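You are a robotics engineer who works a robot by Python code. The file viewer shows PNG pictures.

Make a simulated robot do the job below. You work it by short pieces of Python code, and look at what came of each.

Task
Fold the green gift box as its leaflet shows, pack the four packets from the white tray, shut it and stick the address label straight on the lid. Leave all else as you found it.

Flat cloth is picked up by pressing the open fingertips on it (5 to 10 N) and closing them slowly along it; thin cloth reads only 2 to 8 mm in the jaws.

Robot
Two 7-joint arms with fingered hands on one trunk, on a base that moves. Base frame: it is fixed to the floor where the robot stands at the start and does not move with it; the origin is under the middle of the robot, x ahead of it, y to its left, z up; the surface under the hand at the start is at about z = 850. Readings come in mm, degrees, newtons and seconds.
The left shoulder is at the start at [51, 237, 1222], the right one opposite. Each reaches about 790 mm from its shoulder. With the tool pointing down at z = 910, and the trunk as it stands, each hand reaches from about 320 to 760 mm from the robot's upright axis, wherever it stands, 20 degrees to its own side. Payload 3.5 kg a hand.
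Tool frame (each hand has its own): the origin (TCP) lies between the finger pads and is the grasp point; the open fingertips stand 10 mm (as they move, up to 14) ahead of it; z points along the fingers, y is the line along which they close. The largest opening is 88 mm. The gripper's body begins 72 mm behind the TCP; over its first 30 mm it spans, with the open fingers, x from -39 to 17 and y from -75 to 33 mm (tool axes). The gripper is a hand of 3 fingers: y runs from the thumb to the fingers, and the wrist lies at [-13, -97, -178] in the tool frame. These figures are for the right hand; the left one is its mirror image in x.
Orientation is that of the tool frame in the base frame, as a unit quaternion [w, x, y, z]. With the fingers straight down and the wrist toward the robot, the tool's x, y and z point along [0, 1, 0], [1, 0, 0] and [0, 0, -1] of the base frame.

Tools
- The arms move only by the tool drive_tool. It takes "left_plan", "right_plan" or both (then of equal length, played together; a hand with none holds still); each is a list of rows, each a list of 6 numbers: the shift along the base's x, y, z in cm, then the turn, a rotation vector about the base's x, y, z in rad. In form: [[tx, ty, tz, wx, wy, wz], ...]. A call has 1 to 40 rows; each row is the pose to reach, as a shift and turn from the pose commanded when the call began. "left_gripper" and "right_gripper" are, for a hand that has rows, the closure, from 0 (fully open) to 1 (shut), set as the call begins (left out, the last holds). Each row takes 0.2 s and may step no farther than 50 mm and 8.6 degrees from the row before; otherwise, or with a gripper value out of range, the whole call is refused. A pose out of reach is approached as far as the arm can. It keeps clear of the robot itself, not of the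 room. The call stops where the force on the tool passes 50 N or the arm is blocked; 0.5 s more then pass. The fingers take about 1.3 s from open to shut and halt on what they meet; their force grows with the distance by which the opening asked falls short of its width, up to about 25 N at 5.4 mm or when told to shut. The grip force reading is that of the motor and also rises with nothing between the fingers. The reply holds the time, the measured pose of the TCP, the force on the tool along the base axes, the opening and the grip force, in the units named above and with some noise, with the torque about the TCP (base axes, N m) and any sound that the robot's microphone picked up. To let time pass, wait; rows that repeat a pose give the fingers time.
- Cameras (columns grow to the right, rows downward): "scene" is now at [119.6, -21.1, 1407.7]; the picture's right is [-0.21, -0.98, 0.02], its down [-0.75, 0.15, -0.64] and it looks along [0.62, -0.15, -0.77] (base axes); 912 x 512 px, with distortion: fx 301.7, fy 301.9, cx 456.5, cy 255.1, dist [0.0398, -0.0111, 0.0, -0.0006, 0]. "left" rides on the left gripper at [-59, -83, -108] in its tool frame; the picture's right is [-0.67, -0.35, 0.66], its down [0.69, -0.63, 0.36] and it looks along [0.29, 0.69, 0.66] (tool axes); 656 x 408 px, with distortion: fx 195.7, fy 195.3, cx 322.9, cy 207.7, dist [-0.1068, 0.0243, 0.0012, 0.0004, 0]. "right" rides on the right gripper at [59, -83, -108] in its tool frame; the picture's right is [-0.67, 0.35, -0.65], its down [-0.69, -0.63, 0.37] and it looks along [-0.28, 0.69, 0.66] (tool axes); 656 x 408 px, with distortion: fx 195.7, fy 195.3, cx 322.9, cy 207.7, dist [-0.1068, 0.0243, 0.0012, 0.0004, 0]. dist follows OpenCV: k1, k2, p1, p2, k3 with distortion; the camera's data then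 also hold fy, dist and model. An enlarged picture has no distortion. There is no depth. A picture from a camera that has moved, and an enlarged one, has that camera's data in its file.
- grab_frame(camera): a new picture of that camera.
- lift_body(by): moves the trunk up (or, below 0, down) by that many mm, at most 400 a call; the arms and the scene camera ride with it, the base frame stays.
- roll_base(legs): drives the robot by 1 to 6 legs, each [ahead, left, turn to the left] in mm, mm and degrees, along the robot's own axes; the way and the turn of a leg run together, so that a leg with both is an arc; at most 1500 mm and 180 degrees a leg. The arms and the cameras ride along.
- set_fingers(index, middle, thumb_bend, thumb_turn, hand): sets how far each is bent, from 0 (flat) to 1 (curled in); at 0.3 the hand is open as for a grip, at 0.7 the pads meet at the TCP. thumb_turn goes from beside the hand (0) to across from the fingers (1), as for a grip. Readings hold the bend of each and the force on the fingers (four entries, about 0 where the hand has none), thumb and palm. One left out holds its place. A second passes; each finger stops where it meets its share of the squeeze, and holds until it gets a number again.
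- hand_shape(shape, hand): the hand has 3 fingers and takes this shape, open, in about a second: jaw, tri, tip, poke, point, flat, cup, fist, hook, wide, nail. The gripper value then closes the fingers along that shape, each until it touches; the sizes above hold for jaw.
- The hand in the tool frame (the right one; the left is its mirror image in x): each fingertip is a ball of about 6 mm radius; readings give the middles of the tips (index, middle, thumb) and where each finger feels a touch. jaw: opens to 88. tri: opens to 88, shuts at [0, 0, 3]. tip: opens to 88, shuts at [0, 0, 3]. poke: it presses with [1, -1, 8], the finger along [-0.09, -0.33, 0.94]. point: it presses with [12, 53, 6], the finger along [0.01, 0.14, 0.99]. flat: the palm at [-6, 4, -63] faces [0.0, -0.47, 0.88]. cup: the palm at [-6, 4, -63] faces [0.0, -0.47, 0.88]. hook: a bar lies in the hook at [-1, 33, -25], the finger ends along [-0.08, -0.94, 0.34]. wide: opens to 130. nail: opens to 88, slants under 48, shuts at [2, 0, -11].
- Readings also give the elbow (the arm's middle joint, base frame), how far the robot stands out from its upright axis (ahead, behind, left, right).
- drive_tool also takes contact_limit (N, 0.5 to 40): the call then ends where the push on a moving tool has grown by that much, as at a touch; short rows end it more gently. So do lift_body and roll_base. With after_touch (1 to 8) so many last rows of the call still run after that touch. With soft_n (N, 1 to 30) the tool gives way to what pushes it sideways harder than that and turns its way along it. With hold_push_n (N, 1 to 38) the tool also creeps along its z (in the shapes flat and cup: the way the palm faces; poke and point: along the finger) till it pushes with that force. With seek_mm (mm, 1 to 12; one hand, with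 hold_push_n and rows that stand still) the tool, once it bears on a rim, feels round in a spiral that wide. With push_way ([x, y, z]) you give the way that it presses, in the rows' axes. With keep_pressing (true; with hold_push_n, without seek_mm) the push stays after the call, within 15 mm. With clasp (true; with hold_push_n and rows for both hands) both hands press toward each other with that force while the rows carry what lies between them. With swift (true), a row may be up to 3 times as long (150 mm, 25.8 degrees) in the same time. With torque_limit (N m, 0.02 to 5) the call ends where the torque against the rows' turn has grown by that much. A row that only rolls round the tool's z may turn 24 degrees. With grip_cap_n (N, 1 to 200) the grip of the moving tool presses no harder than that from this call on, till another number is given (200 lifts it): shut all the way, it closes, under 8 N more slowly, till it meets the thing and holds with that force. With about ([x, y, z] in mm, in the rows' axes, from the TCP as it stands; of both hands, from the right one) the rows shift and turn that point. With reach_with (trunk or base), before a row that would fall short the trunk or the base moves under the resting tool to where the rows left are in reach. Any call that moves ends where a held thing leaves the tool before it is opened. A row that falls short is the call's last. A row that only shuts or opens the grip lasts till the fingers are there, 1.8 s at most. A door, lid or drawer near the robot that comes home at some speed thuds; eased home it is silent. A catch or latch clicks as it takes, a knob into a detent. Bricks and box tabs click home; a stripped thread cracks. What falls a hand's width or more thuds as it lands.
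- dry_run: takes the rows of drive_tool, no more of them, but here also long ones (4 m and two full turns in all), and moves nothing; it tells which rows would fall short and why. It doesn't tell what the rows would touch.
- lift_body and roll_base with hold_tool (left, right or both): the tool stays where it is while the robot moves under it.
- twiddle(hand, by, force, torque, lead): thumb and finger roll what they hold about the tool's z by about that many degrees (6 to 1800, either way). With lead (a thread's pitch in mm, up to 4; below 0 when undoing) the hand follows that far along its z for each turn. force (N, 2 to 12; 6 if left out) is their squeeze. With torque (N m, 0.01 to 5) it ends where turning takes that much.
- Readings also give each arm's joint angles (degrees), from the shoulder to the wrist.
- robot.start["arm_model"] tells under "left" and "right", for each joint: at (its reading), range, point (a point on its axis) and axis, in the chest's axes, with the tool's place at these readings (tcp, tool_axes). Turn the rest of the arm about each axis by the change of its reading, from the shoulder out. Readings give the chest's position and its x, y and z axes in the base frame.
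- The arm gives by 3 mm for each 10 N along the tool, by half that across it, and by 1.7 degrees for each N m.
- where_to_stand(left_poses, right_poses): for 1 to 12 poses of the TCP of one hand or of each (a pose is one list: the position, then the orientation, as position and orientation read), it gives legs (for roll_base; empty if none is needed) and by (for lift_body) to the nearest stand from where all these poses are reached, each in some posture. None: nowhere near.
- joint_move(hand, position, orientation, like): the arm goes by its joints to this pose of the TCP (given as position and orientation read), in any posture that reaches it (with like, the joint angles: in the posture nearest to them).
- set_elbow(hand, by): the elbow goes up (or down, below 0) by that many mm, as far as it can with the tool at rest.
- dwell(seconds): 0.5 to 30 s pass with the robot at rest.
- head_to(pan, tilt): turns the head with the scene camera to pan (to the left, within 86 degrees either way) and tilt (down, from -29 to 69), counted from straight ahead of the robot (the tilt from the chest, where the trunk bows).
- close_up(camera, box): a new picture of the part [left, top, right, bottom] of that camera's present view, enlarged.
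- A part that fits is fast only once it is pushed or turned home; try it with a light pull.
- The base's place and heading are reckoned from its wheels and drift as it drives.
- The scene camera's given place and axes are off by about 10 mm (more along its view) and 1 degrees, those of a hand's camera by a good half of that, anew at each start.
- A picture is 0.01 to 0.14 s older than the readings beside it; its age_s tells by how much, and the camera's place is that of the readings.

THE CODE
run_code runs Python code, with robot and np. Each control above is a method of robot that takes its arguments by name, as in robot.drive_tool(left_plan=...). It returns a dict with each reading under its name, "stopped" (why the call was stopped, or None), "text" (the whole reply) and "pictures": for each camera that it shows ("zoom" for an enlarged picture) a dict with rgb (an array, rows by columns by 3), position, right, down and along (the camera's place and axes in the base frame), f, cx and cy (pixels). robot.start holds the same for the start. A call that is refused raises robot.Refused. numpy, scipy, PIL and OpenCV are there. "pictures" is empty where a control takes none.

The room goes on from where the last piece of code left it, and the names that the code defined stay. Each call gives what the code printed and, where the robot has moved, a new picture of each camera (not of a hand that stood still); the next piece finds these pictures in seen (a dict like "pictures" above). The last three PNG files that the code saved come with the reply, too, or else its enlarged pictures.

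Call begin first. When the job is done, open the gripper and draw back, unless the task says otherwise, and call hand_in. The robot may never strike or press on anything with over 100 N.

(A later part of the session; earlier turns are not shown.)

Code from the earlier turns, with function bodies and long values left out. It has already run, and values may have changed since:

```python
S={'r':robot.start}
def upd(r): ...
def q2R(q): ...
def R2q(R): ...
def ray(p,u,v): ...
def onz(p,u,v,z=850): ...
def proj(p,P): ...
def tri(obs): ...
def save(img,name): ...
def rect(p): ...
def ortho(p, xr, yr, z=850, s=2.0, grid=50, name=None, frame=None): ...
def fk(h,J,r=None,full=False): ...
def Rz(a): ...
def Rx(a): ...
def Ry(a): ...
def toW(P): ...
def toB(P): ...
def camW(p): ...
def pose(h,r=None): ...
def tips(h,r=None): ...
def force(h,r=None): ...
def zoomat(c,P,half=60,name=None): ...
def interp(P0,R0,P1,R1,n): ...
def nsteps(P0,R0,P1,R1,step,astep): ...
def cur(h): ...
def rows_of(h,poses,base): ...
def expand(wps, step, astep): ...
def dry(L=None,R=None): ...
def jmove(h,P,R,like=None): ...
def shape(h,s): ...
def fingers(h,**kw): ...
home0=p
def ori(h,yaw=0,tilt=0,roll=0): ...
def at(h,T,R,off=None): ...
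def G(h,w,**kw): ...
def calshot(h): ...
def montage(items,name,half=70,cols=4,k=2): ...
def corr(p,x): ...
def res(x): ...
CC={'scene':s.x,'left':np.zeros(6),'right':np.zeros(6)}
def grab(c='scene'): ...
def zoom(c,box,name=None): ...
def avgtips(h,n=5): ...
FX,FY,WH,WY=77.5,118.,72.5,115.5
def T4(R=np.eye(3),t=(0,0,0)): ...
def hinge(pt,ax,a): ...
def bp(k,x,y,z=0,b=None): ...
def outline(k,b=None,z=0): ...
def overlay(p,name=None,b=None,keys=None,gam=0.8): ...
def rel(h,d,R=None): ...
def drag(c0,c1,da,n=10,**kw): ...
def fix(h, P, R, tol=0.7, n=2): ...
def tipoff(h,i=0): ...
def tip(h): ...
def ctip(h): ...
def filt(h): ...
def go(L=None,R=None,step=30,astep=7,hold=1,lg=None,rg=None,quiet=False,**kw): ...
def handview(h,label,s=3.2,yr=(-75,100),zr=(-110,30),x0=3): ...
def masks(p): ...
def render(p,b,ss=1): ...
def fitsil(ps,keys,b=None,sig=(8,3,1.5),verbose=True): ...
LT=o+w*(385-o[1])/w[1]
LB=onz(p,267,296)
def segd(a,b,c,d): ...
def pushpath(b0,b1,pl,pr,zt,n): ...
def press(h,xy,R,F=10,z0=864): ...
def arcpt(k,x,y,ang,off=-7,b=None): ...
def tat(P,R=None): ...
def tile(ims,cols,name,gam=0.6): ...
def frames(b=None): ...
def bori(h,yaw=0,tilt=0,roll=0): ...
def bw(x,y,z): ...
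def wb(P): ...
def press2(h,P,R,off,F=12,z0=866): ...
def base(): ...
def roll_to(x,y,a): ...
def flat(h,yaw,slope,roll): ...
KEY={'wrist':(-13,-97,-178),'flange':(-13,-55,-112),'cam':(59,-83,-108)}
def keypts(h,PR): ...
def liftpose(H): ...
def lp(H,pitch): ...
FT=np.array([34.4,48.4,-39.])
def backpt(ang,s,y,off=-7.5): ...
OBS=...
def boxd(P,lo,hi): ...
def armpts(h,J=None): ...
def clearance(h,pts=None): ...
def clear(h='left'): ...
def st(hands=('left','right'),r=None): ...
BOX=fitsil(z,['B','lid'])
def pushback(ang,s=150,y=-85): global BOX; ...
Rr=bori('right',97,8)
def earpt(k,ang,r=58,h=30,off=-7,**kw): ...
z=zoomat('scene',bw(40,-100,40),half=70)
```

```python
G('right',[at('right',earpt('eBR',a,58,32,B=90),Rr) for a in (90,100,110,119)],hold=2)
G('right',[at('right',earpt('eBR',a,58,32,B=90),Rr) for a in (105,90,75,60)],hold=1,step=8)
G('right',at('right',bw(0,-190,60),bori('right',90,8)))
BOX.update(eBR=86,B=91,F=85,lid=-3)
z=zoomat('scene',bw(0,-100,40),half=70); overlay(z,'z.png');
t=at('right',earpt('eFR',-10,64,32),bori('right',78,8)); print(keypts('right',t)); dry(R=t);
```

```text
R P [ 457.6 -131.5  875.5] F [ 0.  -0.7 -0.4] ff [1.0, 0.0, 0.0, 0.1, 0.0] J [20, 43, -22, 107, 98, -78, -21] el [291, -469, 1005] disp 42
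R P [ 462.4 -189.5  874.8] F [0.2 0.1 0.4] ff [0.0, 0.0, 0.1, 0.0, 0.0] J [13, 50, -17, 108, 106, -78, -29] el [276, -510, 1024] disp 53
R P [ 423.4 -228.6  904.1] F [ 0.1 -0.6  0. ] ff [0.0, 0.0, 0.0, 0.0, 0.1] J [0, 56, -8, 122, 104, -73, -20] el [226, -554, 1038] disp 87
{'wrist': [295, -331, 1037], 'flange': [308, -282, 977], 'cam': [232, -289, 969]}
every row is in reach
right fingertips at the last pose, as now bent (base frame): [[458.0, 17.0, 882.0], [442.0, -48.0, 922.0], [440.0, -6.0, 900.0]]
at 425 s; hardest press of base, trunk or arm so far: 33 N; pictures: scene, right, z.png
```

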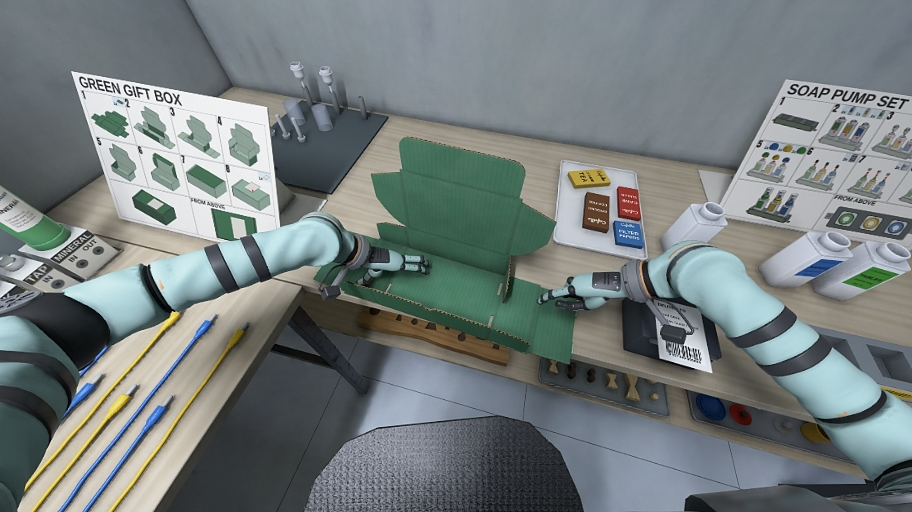

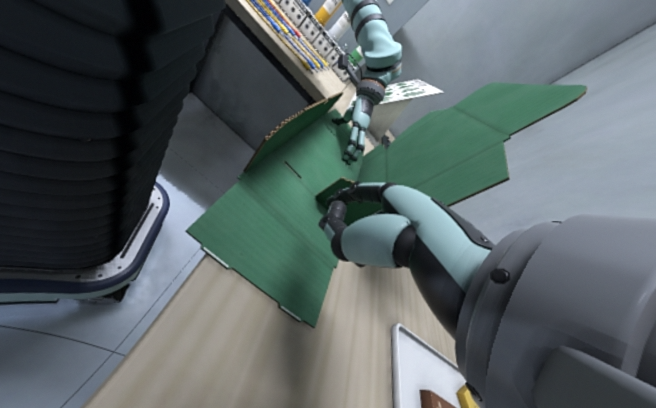

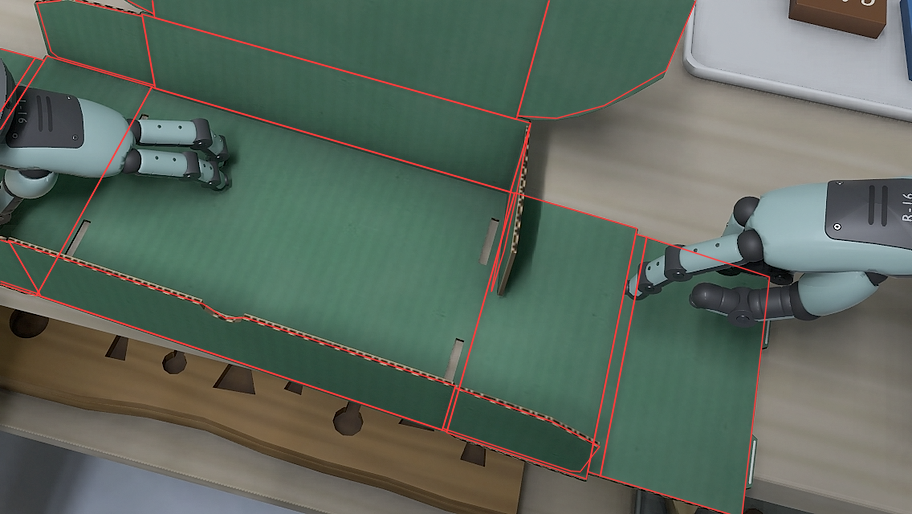

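```python
Rr=bori('right',78,8)
G('right',[at('right',bw(-40,-208,60),bori('right',85,8)),at('right',bw(-102,-208,55),Rr)],step=20)
G('right',at('right',earpt('eFR',-10,63,32),Rr),step=10)
G('right',[at('right',earpt('eFR',a,60,32,F=88),Rr) for a in np.linspace(-10,50,8)[1:]],hold=2)
G('right',[at('right',earpt('eFR',a,58,32,F=90),Rr) for a in np.linspace(50,121,9)[1:]],hold=2)
G('right',[at('right',earpt('eFR',a,58,32,F=90),Rr) for a in (105,90,75,60)],hold=1,step=8,quiet=True)
G('right',at('right',bw(-40,-200,90),Rr))
BOX.update(eFR=84,F=89)
z=zoomat('scene',bw(0,-100,40),half=70); overlay(z,'z.png');
```

```text
R P [ 314.4 -242.3  896.4] F [ 0.4 -0.1 -1.1] ff [0.0, 0.0, 0.1, 0.0, 0.0] J [-26, 45, 0, 144, 82, -71, -10] el [94, -564, 1028] disp 121
   ['right hand out of reach, approached as far as the arm can: row 7 (row 7: joint 4 at its end (1 is at the shoulder); short by 5.0 mm and 0.0 degrees)']
R P [ 317.7 -211.8  872.7] F [ 0.3 -0.2 -0.8] ff [0.1, 0.0, 0.0, 0.1, 0.0] J [-20, 40, -8, 140, 74, -73, -7] el [103, -536, 1001] disp 100
R P [ 380.8 -196.7  877.8] F [-0.7 -0.4  0. ] ff [0.7, 0.0, 0.1, 0.1, 0.0] J [-8, 42, -9, 131, 79, -75, -4] el [172, -524, 988] disp 75
R P [ 395.8 -129.7  874.6] F [-0.1 -1.   0.2] ff [0.7, 0.0, 0.0, 0.0, 0.0] J [4, 35, -18, 126, 71, -79, 4] el [211, -473, 964] disp 66
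R P [ 374.9 -241.5  930.1] F [1.2 1.2 0.1] ff [0.0, 0.0, 0.1, 0.0, 0.0] J [-13, 52, 3, 138, 92, -75, -3] el [165, -569, 1036] disp 126
at 437 s; hardest press of base, trunk or arm so far: 33 N; pictures: scene, right, z.png
```

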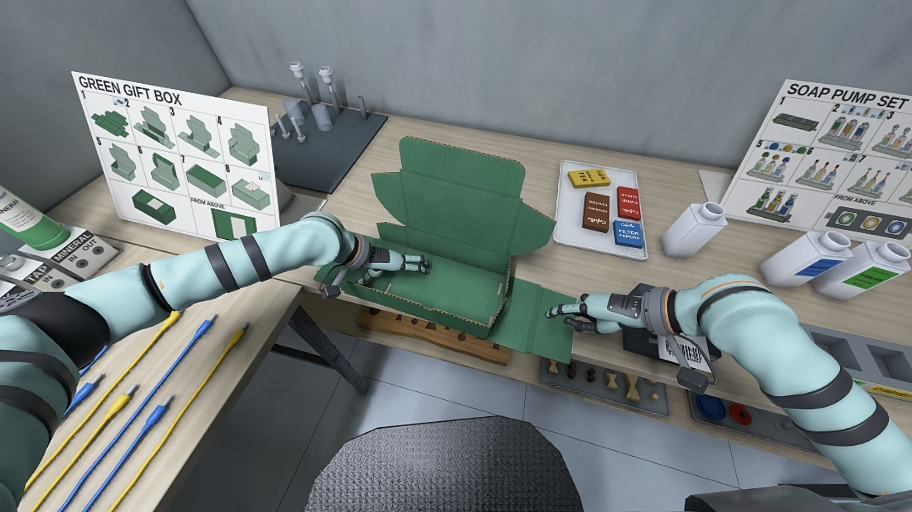

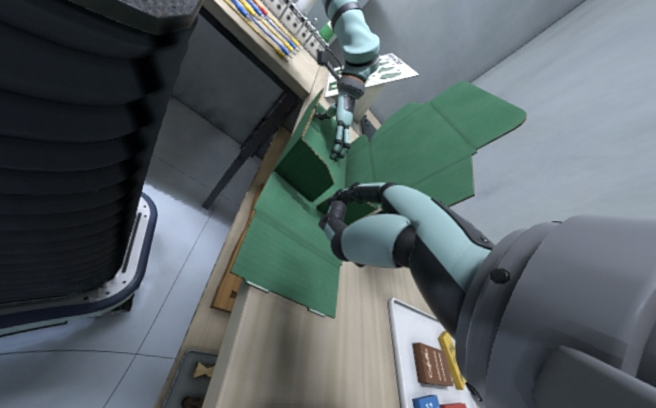

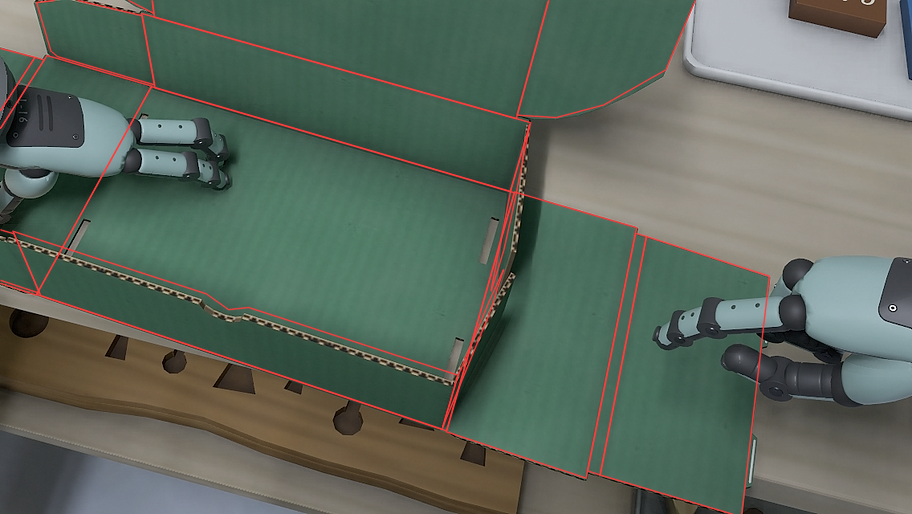

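```python
G('left',rel('left',(0,0,40)),step=10,quiet=True)
go(L=rel('left',(-20,10,110)),R=rel('right',(-10,0,110)),quiet=True)
go(L=([300,170,1070],ori('left',45,5)),R=([340,-230,1070],ori('right',55,8)))
shape('left','jaw')
bx,by,ba=base(); r=upd(robot.roll_base(legs=[[0,0,-ba]])); roll_to(-75,-45,0)
upd(robot.head_to(pan=0,tilt=48))
z=zoomat('scene',(450,10,900),half=115); BOX=fitsil(z,['x','y','yaw','F','B','lid']); overlay(z,'z.png'); st()
```

```text
L P [ 380.5  144.3 1002.7] F [ 0.7 -0.3 -0.3] ff [0.0, 0.0, 0.0, 0.0, 0.0] J [64, 65, -61, 116, 105, -58, -4] el [92, 407, 1190] leaflet 254
R P [ 364.1 -236.7 1043.7] F [-0.9 -0.5 -1.7] ff [0.0, 0.1, 0.0, 0.0, 0.1] J [-65, 103, 57, 144, 105, -30, -2] el [227, -600, 1304] disp 240
   ['right hand out of reach, approached as far as the arm can: row 1 (row 1: joint 1, 4 at its end (1 is at the shoulder); short by 8.0 mm and 4.0 degrees)']
left jaw [[-4.6, 47.2, 2.8], [8.8, 51.8, 2.1], [-1.5, -50.9, 0.9]] [0.32, 0.29, 0.34, 0.99]
base [-78.6 -42.7   0.5] None
{'x': 425.8, 'y': 14.2, 'yaw': -3.7, 'F': 89.0, 'B': 93.1, 'lid': -4.4}
L P [ 354.9   74.6 1002.9] F [-0.4  0.3 -0.1] ff [0.0, 0.1, 0.1, 0.0, 0.1] J [64, 65, -61, 116, 105, -58, -4] el [172, 418, 1190] ltable 269
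R P [ 209.6 -277.9 1044.8] F [-0.4 -0.5 -0.8] ff [0.1, 0.0, 0.0, 0.0, 0.1] J [-65, 103, 57, 144, 105, -30, -2] el [-45, -570, 1303] disp 325
at 447 s; hardest press of base, trunk or arm so far: 33 N; pictures: scene, right, left, z.png
```

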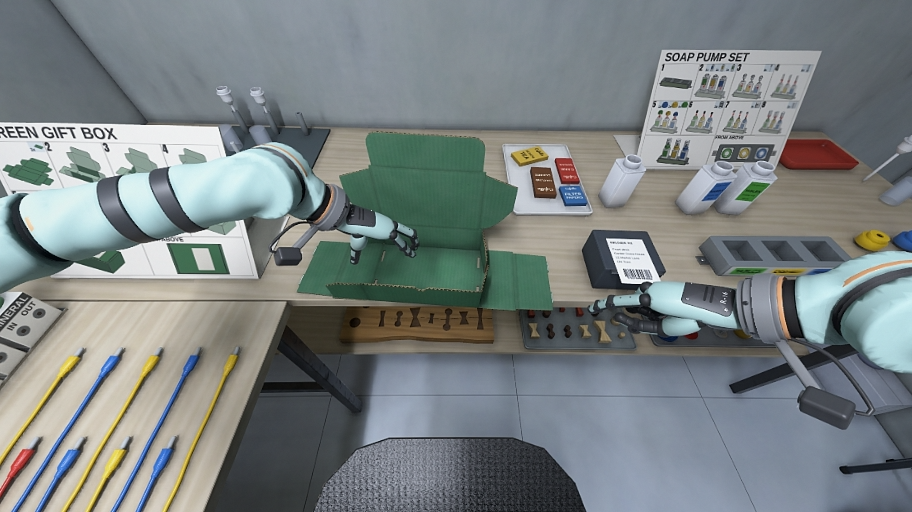

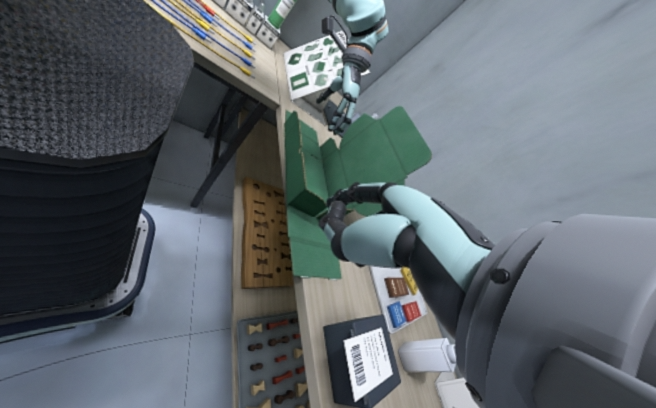

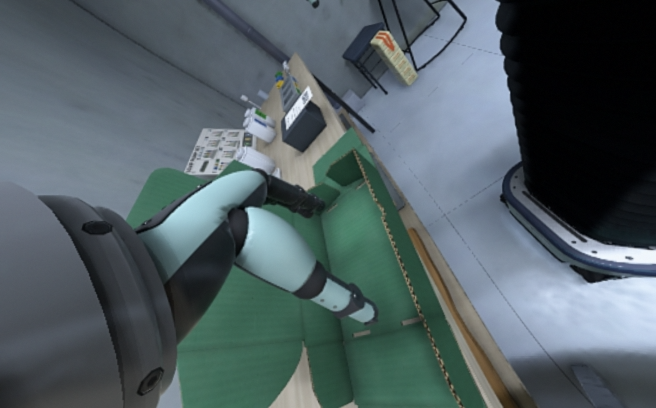

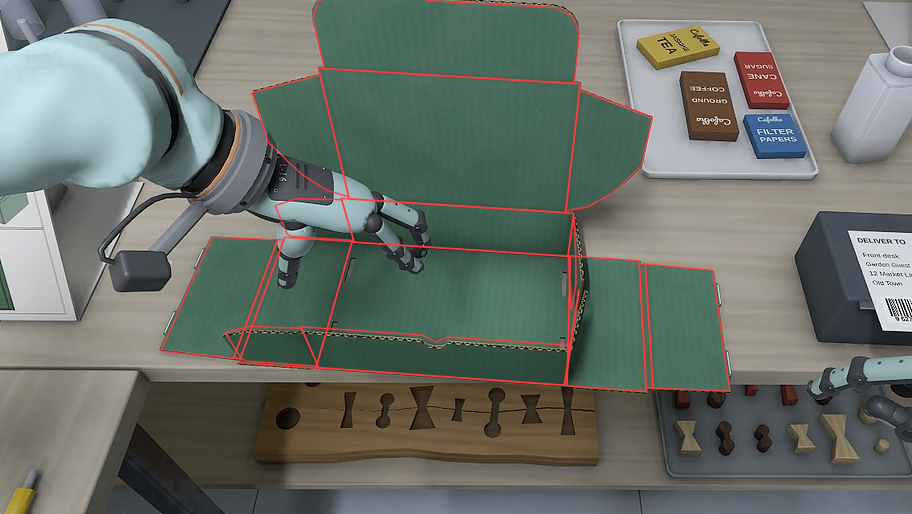

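```python
jmove('right',[330,-270,1080],ori('right',55,8),like=[25,55,-10,120,100,-85,20])
BOX['F']=84
Rl=bori('left',0,0); pw=bp('F',-FX-50,22)
G('left',(pw+[0,0,80],Rl),lg=0.55)
G('left',(pw+[0,0,2],Rl),step=15,quiet=True)
r=G('left',cur('left'),lg=1.0,hold=5,grip_cap_n=20)
def carry(h,x,y,yaw,n=8,step=10):
    global BOX
    P0,R0=cur(h); M0=np.linalg.inv(frames()['floor']); w=[]
    for k in range(1,n+1):
        bb=dict(BOX)
        for key,v in (('x',x),('y',y),('yaw',yaw)): bb[key]=BOX[key]+(v-BOX[key])*k/n
        M=frames(bb)['floor']@M0; w.append((M[:3,:3]@P0+M[:3,3],M[:3,:3]@R0))
    G(h,w,step=step,hold=2); BOX=bb
carry('left',400,-45,0)
G('left',cur('left'),lg=0.55,hold=4,quiet=True)
G('left',rel('left',(0,0,60)),quiet=True)
G('left',([330,180,1060],ori('left',55,8)))
z=zoomat('scene',(430,-45,900),half=120); BOX=fitsil(z,['x','y','yaw','B','lid']); overlay(z,'z.png');
```

```text
R P [ 330.2 -269.6 1081. ] F [ 0.7 -0.1  0. ] ff [0.1, 0.0, 0.1, 0.1, 0.0] J [27, 68, -5, 126, 113, -84, 18] el [74, -550, 1126] disp 285
L P [345.9  42.8 981.5] F [0.1 0.  0.4] ff [0.1, 0.0, 0.1, 0.0, 0.1] J [70, 49, -71, 128, 74, -108, 123] el [227, 351, 1168] ltable 246
L P [343.1  44.4 901.2] F [ 0.2 -0.2  0. ] ff [10.6, 7.6, 0.1, 17.2, 0.0] J [61, 45, -76, 122, 59, -100, 119] el [212, 344, 1118] ltable 191
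L P [316.7 -21.8 901.9] F [0.2 0.1 0.2] ff [13.1, 5.6, 0.0, 17.6, 0.1] J [62, 31, -77, 119, 65, -118, 135] el [229, 279, 1089] ltable 171
L P [ 330.9  180.6 1059.9] F [ 1.  -0.   0.3] ff [0.0, 0.0, 0.0, 0.1, 0.0] J [49, 91, -45, 127, 112, -46, 3] el [56, 483, 1249] leaflet 294
{'x': 401.2, 'y': -30.6, 'yaw': 10.4, 'B': 92.2, 'lid': -3.7}
at 465 s; hardest press of base, trunk or arm so far: 33 N; pictures: scene, right, left, z.png
```

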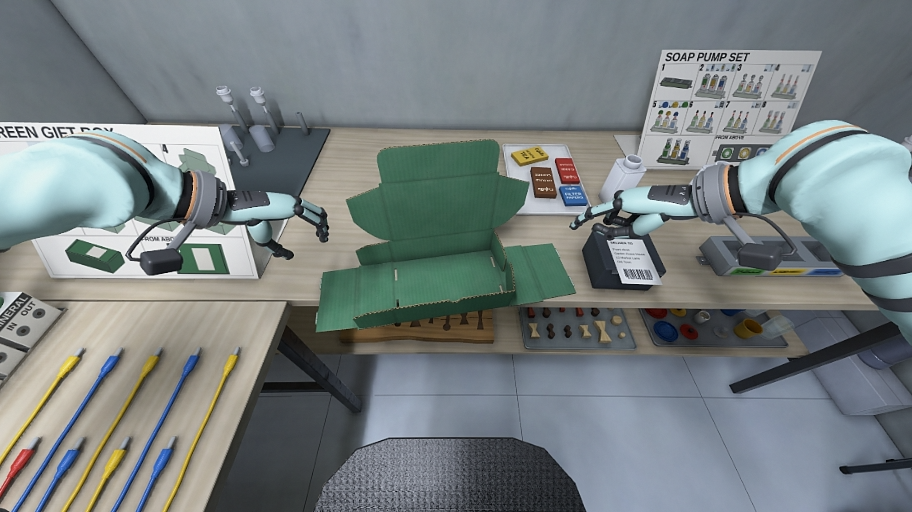

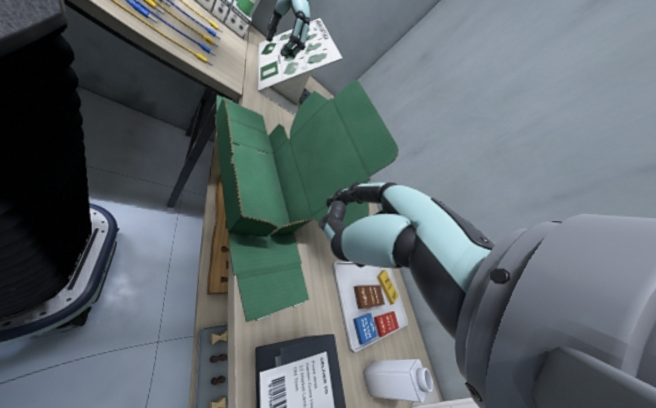

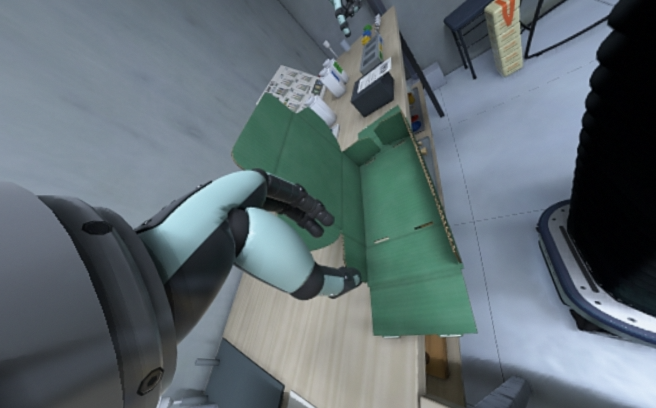

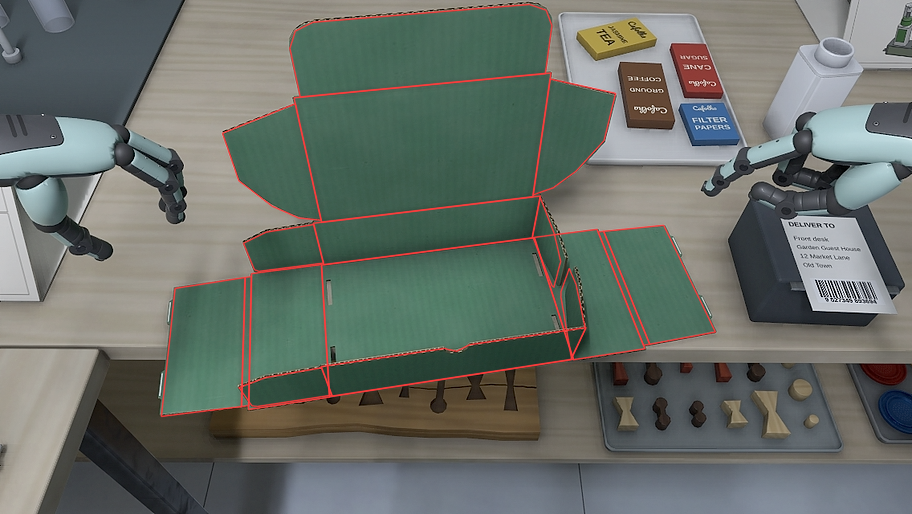

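```python
shape('right','jaw'); shape('left','point')
Rr=bori('right',88,1.0); JR=np.array([-2,0,2.])
G('right',[at('right',bw(-10,-130,170),bori('right',75,3),JR),at('right',bw(0,-45,110),Rr,JR)],rg=0.0)
G('right',at('right',bw(0,-45,30),Rr,JR),step=15,quiet=True)
press2('right',bw(0,-45,0),Rr,JR,F=16)
Rl=bori('left',97,8)
G('left',[at('left',bw(0,225,150),bori('left',75,8)),at('left',bw(100,215,110),Rl)],step=25)
G('left',at('left',bw(100,200,50),Rl),step=15)
G('left',at('left',earpt('eBL',-10,62,32),Rl),step=10)
z=zoomat('scene',(430,-20,900),half=100); overlay(z,'z.png');
```

```text
right jaw [[5.0, 49.0, 2.8], [-9.0, 43.2, 4.1], [0.7, -46.1, 2.8]] [0.31, 0.36, 0.32, 0.97]
left point [[-12.2, 53.8, 0.6], [8.0, -5.1, -44.8], [-14.7, 27.5, -23.0]] [0.28, 0.96, 0.98, 0.6]
R P [408.5 -71.4 960.6] F [-0.7 -0.5  0.6] ff [0.0, 0.0, 0.0, 0.0, 0.1] J [56, 27, -37, 82, 112, -99, -19] el [223, -356, 1073] disp 148
R P [406.8 -77.5 861.2] F [ 0.7 -1.7 14.7] ff [0.1, 12.5, 0.1, 2.1, 0.0] J [48, 22, -37, 73, 103, -90, -36] el [199, -341, 1028] disp 107
L P [470.2 248.4 952.3] F [-0.2 -0.7  0. ] ff [0.1, 0.0, 0.1, 0.0, 0.0] J [58, 54, -47, 57, 146, -94, -55] el [189, 386, 1142] leaflet 51
L P [474.2 235.8 894.4] F [-0.2  0.1  0.8] ff [0.0, 0.1, 0.0, 0.0, 0.0] J [56, 47, -47, 49, 142, -91, -62] el [196, 366, 1116] leaflet 18
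   ['the left wrist leant on something, up to 4 N']
L P [470.6 213.  876.5] F [-0.8  0.3  0.9] ff [0.0, 0.0, 0.0, 0.1, 0.1] J [55, 46, -49, 52, 140, -85, -63] el [199, 358, 1106] leaflet 24
at 484 s; hardest press of base, trunk or arm so far: 33 N; pictures: scene, right, left, z.png
```

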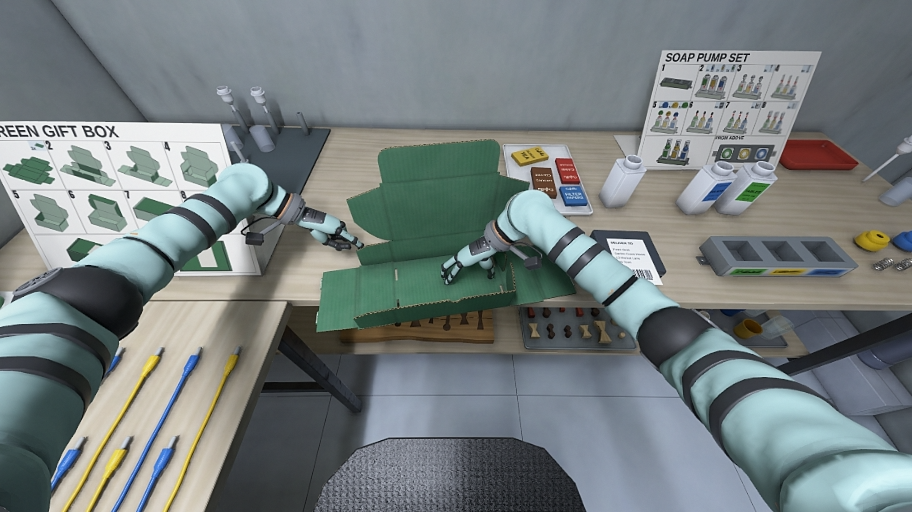

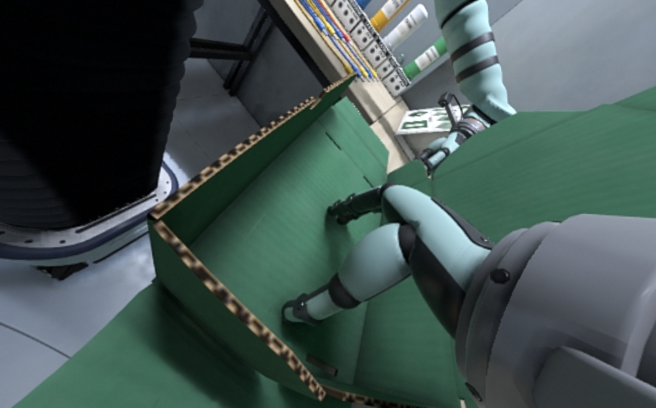

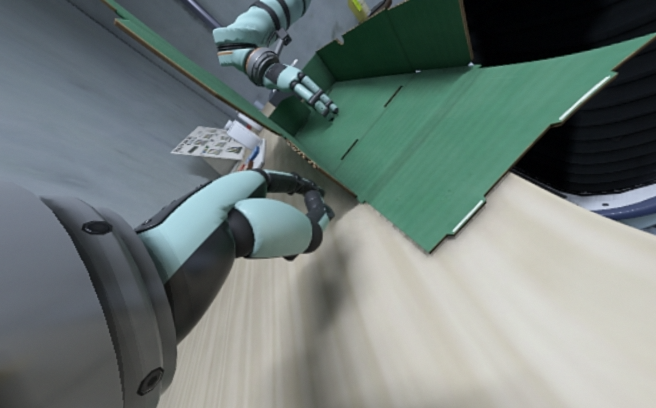

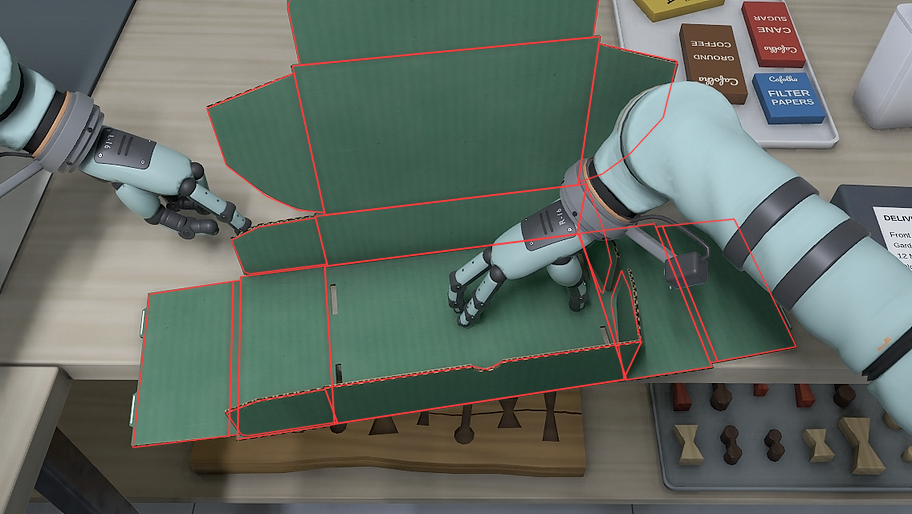

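```python
P,R=cur('right'); G('right',(P,bori('right',88,1.9)),hold=2)
Rl=bori('left',92,6)
G('left',[at('left',earpt('eBL',a,59,32,B=89),Rl) for a in np.linspace(-10,50,8)[1:]],hold=2)
G('left',[at('left',earpt('eBL',a,58,32,B=90),Rl) for a in np.linspace(50,122,9)[1:]],hold=2)
G('left',[at('left',earpt('eBL',a,58,32,B=90),Rl) for a in (105,90,75,60)],hold=1,step=8,quiet=True)
G('left',at('left',bw(-20,190,60),bori('left',80,8)))
p=grab(); zl=zoom('scene',[0,100,330,300],'z2.png')
BOX.update(eBL=85,B=91)
z=zoomat('scene',bw(0,100,40),half=70); overlay(z,'z.png');
```

```text
R P [406.3 -75.7 861.2] F [-0.2  0.4 17.2] ff [0.1, 7.9, 0.1, 9.6, 0.1] J [48, 22, -37, 73, 103, -90, -35] el [197, -340, 1027] disp 109
L P [411.8 186.2 878.5] F [ 0.8  0.8 -0.3] ff [0.9, 0.1, 0.0, 0.1, 0.0] J [46, 57, -51, 81, 128, -68, -49] el [151, 412, 1108] leaflet 92
L P [412.7 115.  878.5] F [-0.5  0.8  0.1] ff [0.8, 0.0, 0.0, 0.1, 0.0] J [50, 51, -56, 85, 120, -61, -41] el [171, 385, 1100] leaflet 138
L P [341.3 205.  902.9] F [-0.5 -0.6  0.9] ff [0.1, 0.0, 0.1, 0.0, 0.0] J [35, 74, -49, 107, 120, -47, -38] el [76, 469, 1149] ltable 157
at 497 s; hardest press of base, trunk or arm so far: 33 N; pictures: scene, left, z2.png, z.png
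```

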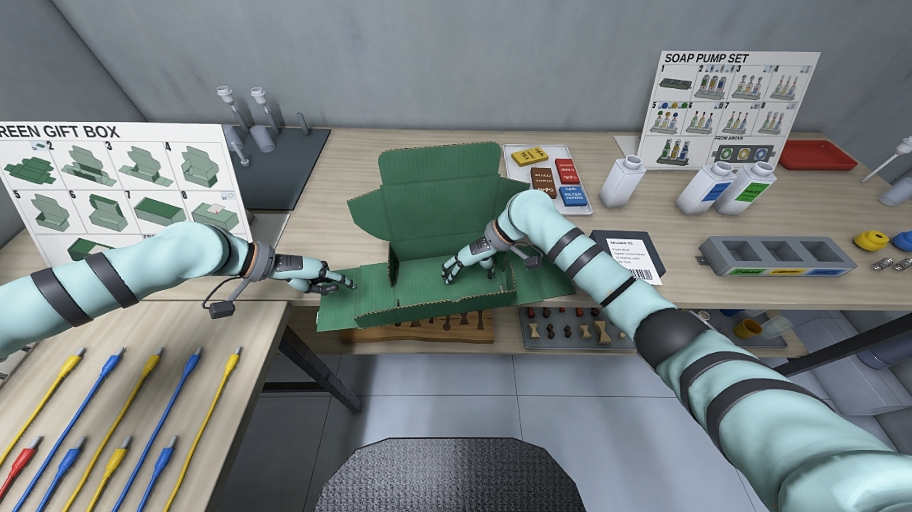

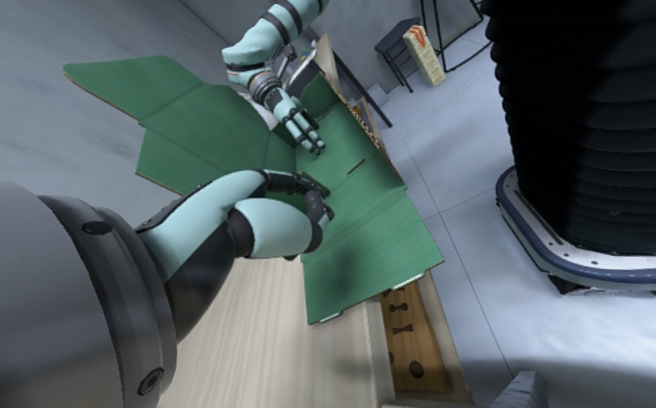

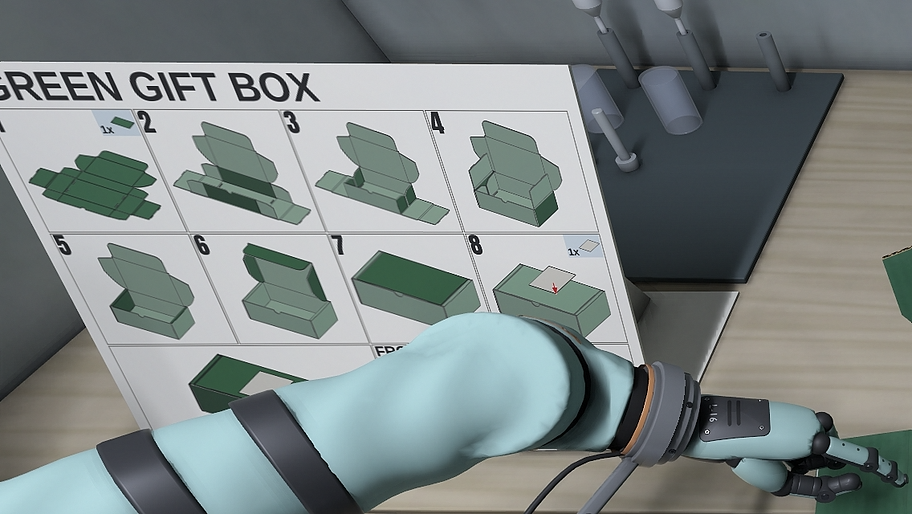

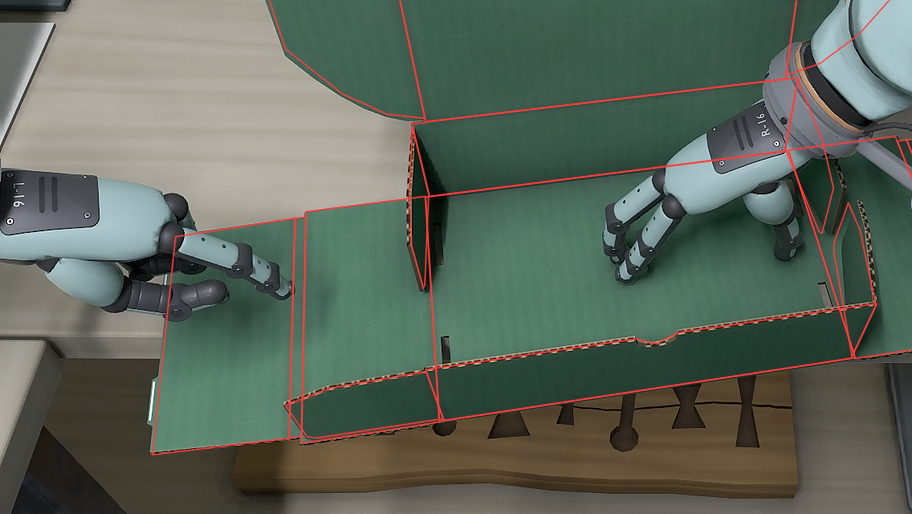

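```python
print('leaflet foot rear corner now',onz(zl,738,292),' at first',onz(corr(home0,CC['scene']),297,226))
LB=LB+[10,0,0]; LT=LT+[10,0,0]
_go0=go
def guard(h,seq):
    Lf=np.vstack([np.linspace(LB,LT,20)+[0,y,0] for y in range(0,400,30)])
    for P,R in seq:
        s=np.array([1 if h=='right' else -1,1,1])
        for k,rad in (('wrist',72),('flange',40),('cam',24)):
            Q=P+R@(np.array(KEY[k])*s)
            ds={n:float(boxd(Q,*v)) for n,v in OBS.items()}; ds['leaflet']=float(np.linalg.norm(Lf-Q,axis=1).min())
            n=min(ds,key=ds.get)
            if ds[n]<rad+8: raise RuntimeError('guard: %s %s near %s %.0f at %s'%(h,k,n,ds[n],np.round(Q)))
def go(L=None,R=None,noguard=False,**kw):
    wps={h:(w if isinstance(w,list) else [w]) for h,w in (('left',L),('right',R)) if w is not None}
    if not noguard:
        for h,s in expand(wps,15,5).items(): guard(h,s)
    return _go0(L=L,R=R,**kw)
Rl=bori('left',80,8)
G('left',[at('left',bw(-40,208,60),Rl),at('left',bw(-104,208,55),Rl)],step=20)
G('left',at('left',earpt('eFL',-10,63,32),Rl),step=10)
G('left',[at('left',earpt('eFL',a,60,32,F=88),Rl) for a in np.linspace(-10,50,8)[1:]],hold=2)
G('left',[at('left',earpt('eFL',a,58,32,F=90),Rl) for a in np.linspace(50,124,9)[1:]],hold=2)
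G('left',[at('left',earpt('eFL',a,58,32,F=90),Rl) for a in (105,90,75,60)],hold=1,step=8,quiet=True)
G('left',at('left',bw(-60,210,90),Rl))
BOX.update(eFL=83)
z=zoomat('scene',bw(0,0,40),half=85); overlay(z,'z.png');
```

```text
leaflet foot rear corner now [604.3 382.3 850. ]  at first [597.5 378.2 850. ]
L P [252.2 207.5 896.4] F [0.  0.2 0.3] ff [0.0, 0.0, 0.0, 0.1, 0.1] J [22, 85, -47, 123, 112, -35, -39] el [20, 492, 1179] ltable 150
L P [265.3 177.9 872.5] F [ 0.2 -0.7  0.6] ff [0.0, 0.1, 0.0, 0.1, 0.0] J [25, 77, -51, 121, 100, -35, -30] el [41, 476, 1145] ltable 125
L P [329.1 172.3 875.9] F [-1.   0.7  0. ] ff [0.9, 0.0, 0.1, 0.0, 0.1] J [34, 70, -51, 109, 109, -43, -33] el [81, 460, 1128] ltable 130
L P [354.3 106.5 876.4] F [-0.1  0.7 -0.1] ff [0.7, 0.1, 0.0, 0.0, 0.0] J [43, 60, -58, 106, 97, -43, -18] el [128, 422, 1105] table 143
L P [301.  215.9 934.1] F [ 0.3 -0.4  0.2] ff [0.1, 0.0, 0.0, 0.0, 0.0] J [29, 84, -45, 117, 122, -44, -39] el [43, 489, 1185] ltable 186
at 511 s; hardest press of base, trunk or arm so far: 33 N; pictures: scene, left, z.png
```

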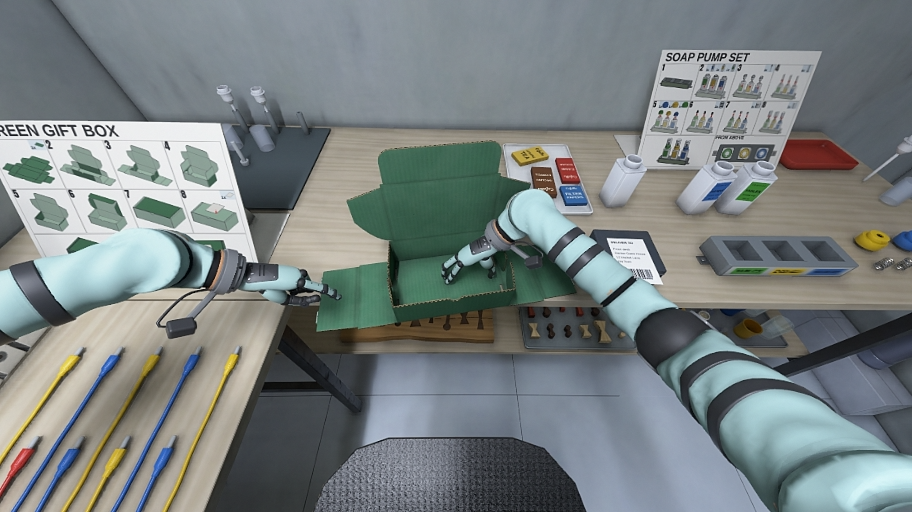

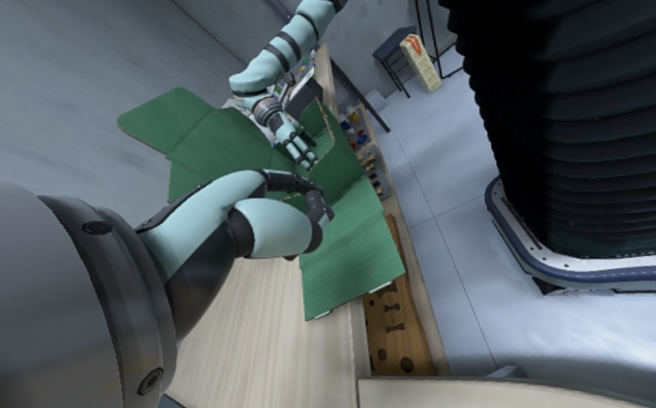

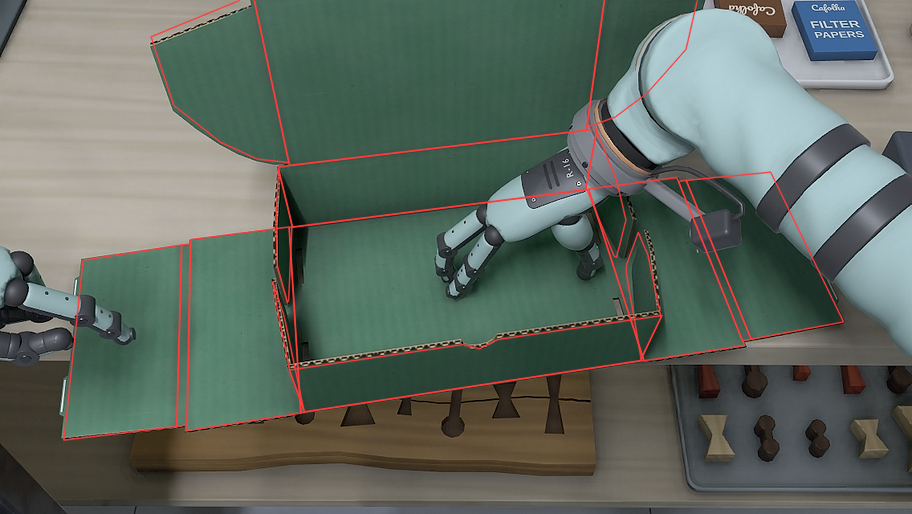

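```python
Rl=bori('left',55,15)
G('left',[at('left',bw(-20,170,150),Rl),at('left',bw(50,92,150),Rl)],quiet=True)
G('left',at('left',backpt(82,150,92,7),Rl),step=5,hold=2)
G('left',at('left',bw(30,110,160),Rl),step=10,quiet=True)
G('left',at('left',bw(-50,250,130),bori('left',70,12)))
shape('left','nail'); G('left',cur('left'),lg=0.5,hold=5,quiet=True); fingers('left',index=1.0); upd(robot.dwell(seconds=1)); print(S['r']['left_fingertips'])
BOX.update(B=86)
z=zoomat('scene',bw(20,0,80),half=110); BOX=fitsil(z,['x','y','yaw','B','lid']); overlay(z,'z.png');
```

```text
L P [447.8 120.1 987.1] F [-0.2  0.2 -0.2] ff [0.1, 0.0, 0.0, 0.0, 0.1] J [51, 63, -51, 106, 80, -44, 19] el [152, 426, 1145] leaflet 215
L P [288.1 254.5 971.1] F [-0.3  0.4  0.2] ff [0.0, 0.0, 0.1, 0.0, 0.0] J [16, 98, -35, 122, 137, -31, -51] el [-1, 499, 1244] ltable 213
left nail [[-1.1, 50.0, 1.9], [8.0, -4.3, -39.8], [-0.1, -44.4, 2.5]] [0.3, 0.93, 0.18, 0.99]
left [[-4.7, 0.4, -22.0], [8.3, -2.4, -39.0], [-0.9, -29.2, -11.3]] [0.81, 0.93, 0.38, 1.0] [0.0, 0.1, 0.0, 0.0, 0.1, 0.0]
[[-4.6, -7.8, -44.9], [8.3, -2.4, -39.0], [-0.9, -29.2, -11.3]]
{'x': 401.0, 'y': -29.8, 'yaw': 10.1, 'B': 84.4, 'lid': -4.7}
at 529 s; hardest press of base, trunk or arm so far: 33 N; pictures: scene, left, z.png
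```

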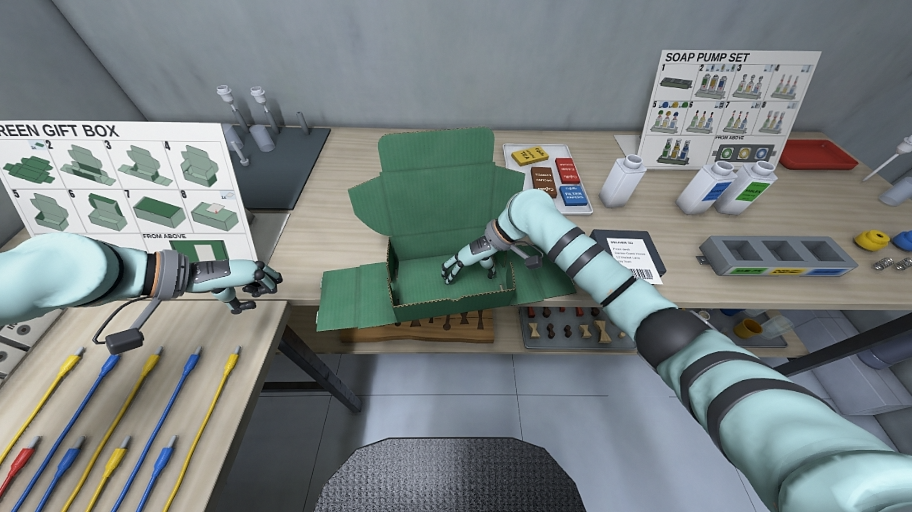

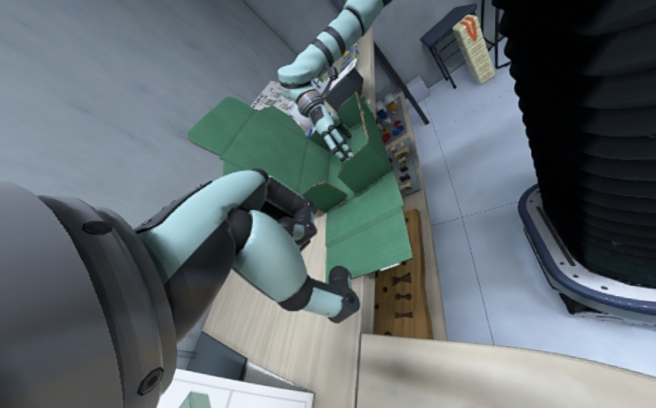

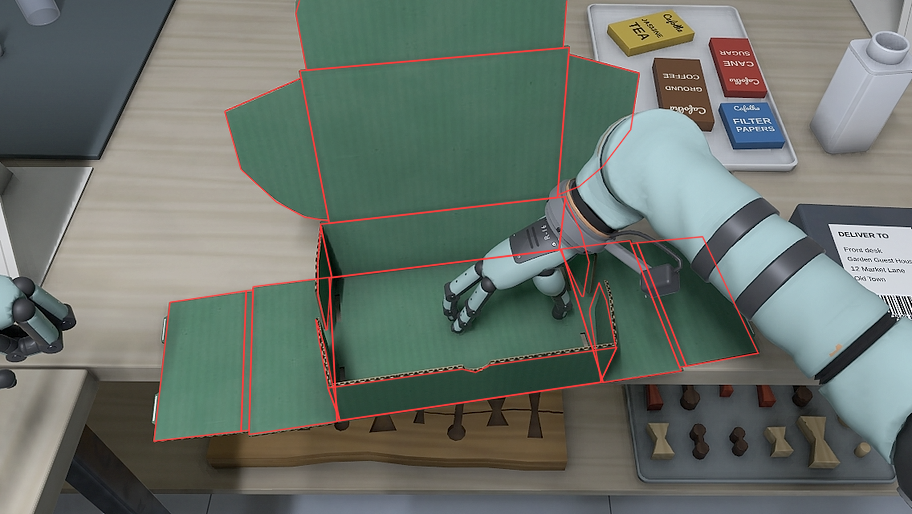

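```python
TL=np.array([-0.5,-29,-11.])
Rl=bori('left',80,10)
def lat(P,R=None): return at('left',P,Rl if R is None else R,TL)
def sidept(sd,ang,r,x,off=-7):
    s=1 if sd=='L' else -1; a=np.radians(ang)
    return bw(x,s*(FY+r*np.cos(a)-off*np.sin(a)),1+r*np.sin(a)+off*np.cos(a))
G('left',lat(bw(-42,287,50)))
G('left',lat(bw(-42,287,-10)),step=15)
G('left',lat(bw(-40,261,-10)),step=8,hold=2)
for a0,a1 in ((-2,15),(15,40),(40,62)):
    G('left',[lat(sidept('L',a,143,-40+a*0.25)) for a in np.linspace(a0,a1,6)[1:]],hold=2)
BOX.update(oL=60,sL=3,iL=3)
z=zoomat('scene',bw(0,100,60),half=85); overlay(z,'z.png');
```

```text
L P [318.7 217.3 892.6] F [-0.2  0.9  0.8] ff [0.0, 0.0, 0.0, 0.0, 0.0] J [29, 77, -48, 109, 125, -43, -48] el [54, 480, 1152] ltable 141
L P [319.3 219.3 832.1] F [-0.   0.8  0.3] ff [0.1, 0.4, 0.0, 0.0, 0.0] J [25, 70, -48, 101, 123, -43, -55] el [55, 466, 1110] ltable 82
L P [327.5 192.8 834.4] F [-0.1  0.9 -0.1] ff [0.0, 0.0, 0.0, 1.0, 0.0] J [29, 67, -51, 102, 117, -41, -49] el [72, 457, 1104] ltable 83
L P [332.  189.2 875.7] F [-0.2  0.1 -0.5] ff [0.0, 0.0, 0.0, 0.6, 0.0] J [33, 72, -52, 106, 118, -42, -44] el [77, 463, 1132] ltable 125
L P [344.2 164.9 930.9] F [-0.5  0.5 -0.7] ff [0.1, 0.0, 0.1, 0.7, 0.1] J [41, 74, -52, 111, 116, -44, -31] el [96, 466, 1158] ltable 181
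L P [353.3 126.1 969.7] F [-0.7  0.8  0.1] ff [0.1, 0.0, 0.1, 0.8, 0.0] J [49, 71, -55, 114, 111, -46, -18] el [122, 450, 1168] ltable 222
at 541 s; hardest press of base, trunk or arm so far: 33 N; pictures: scene, left, z.png
```

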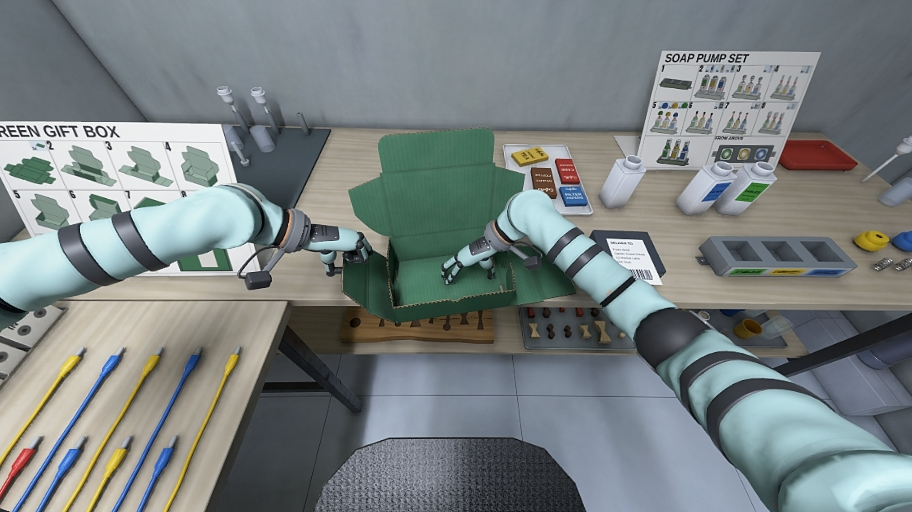

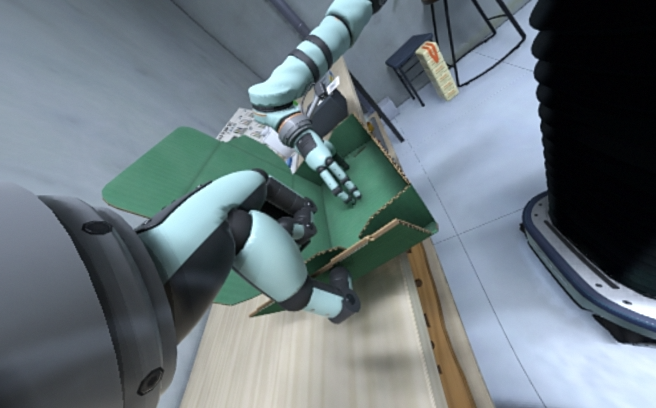

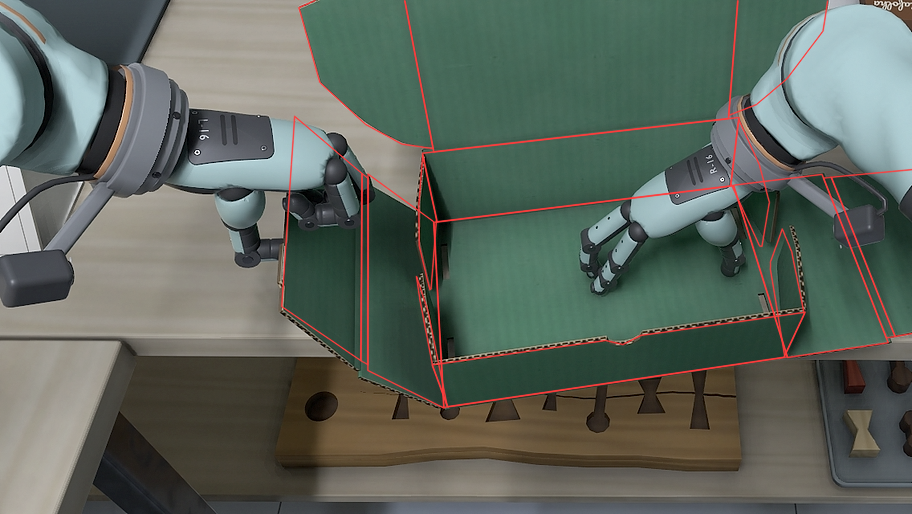

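```python
for a0,a1 in ((62,78),(78,88),(88,93)):
    G('left',[lat(sidept('L',a,142,-22)) for a in np.linspace(a0,a1,5)[1:]],hold=2)
BOX.update(oL=90,sL=3,iL=3,eFL=90,eBL=90)
z=zoomat('scene',bw(0,80,70),half=75); overlay(z,'z.png');
```

```text
L P [363.9  91.1 982.9] F [-0.2 -0.  -0.2] ff [0.1, 0.1, 0.0, 0.8, 0.1] J [55, 67, -57, 113, 106, -48, -9] el [146, 435, 1166] ltable 236
L P [367.   66.9 986.5] F [-0.2  0.7 -0.2] ff [0.0, 0.0, 0.1, 0.8, 0.0] J [58, 63, -58, 113, 102, -49, -4] el [162, 418, 1165] ltable 239
L P [370.6  53.4 988.5] F [-0.3  0.8  0. ] ff [0.0, 0.0, 0.0, 0.7, 0.1] J [59, 61, -59, 112, 100, -49, -1] el [174, 411, 1162] ltable 238
at 548 s; hardest press of base, trunk or arm so far: 33 N; pictures: scene, left, z.png
```

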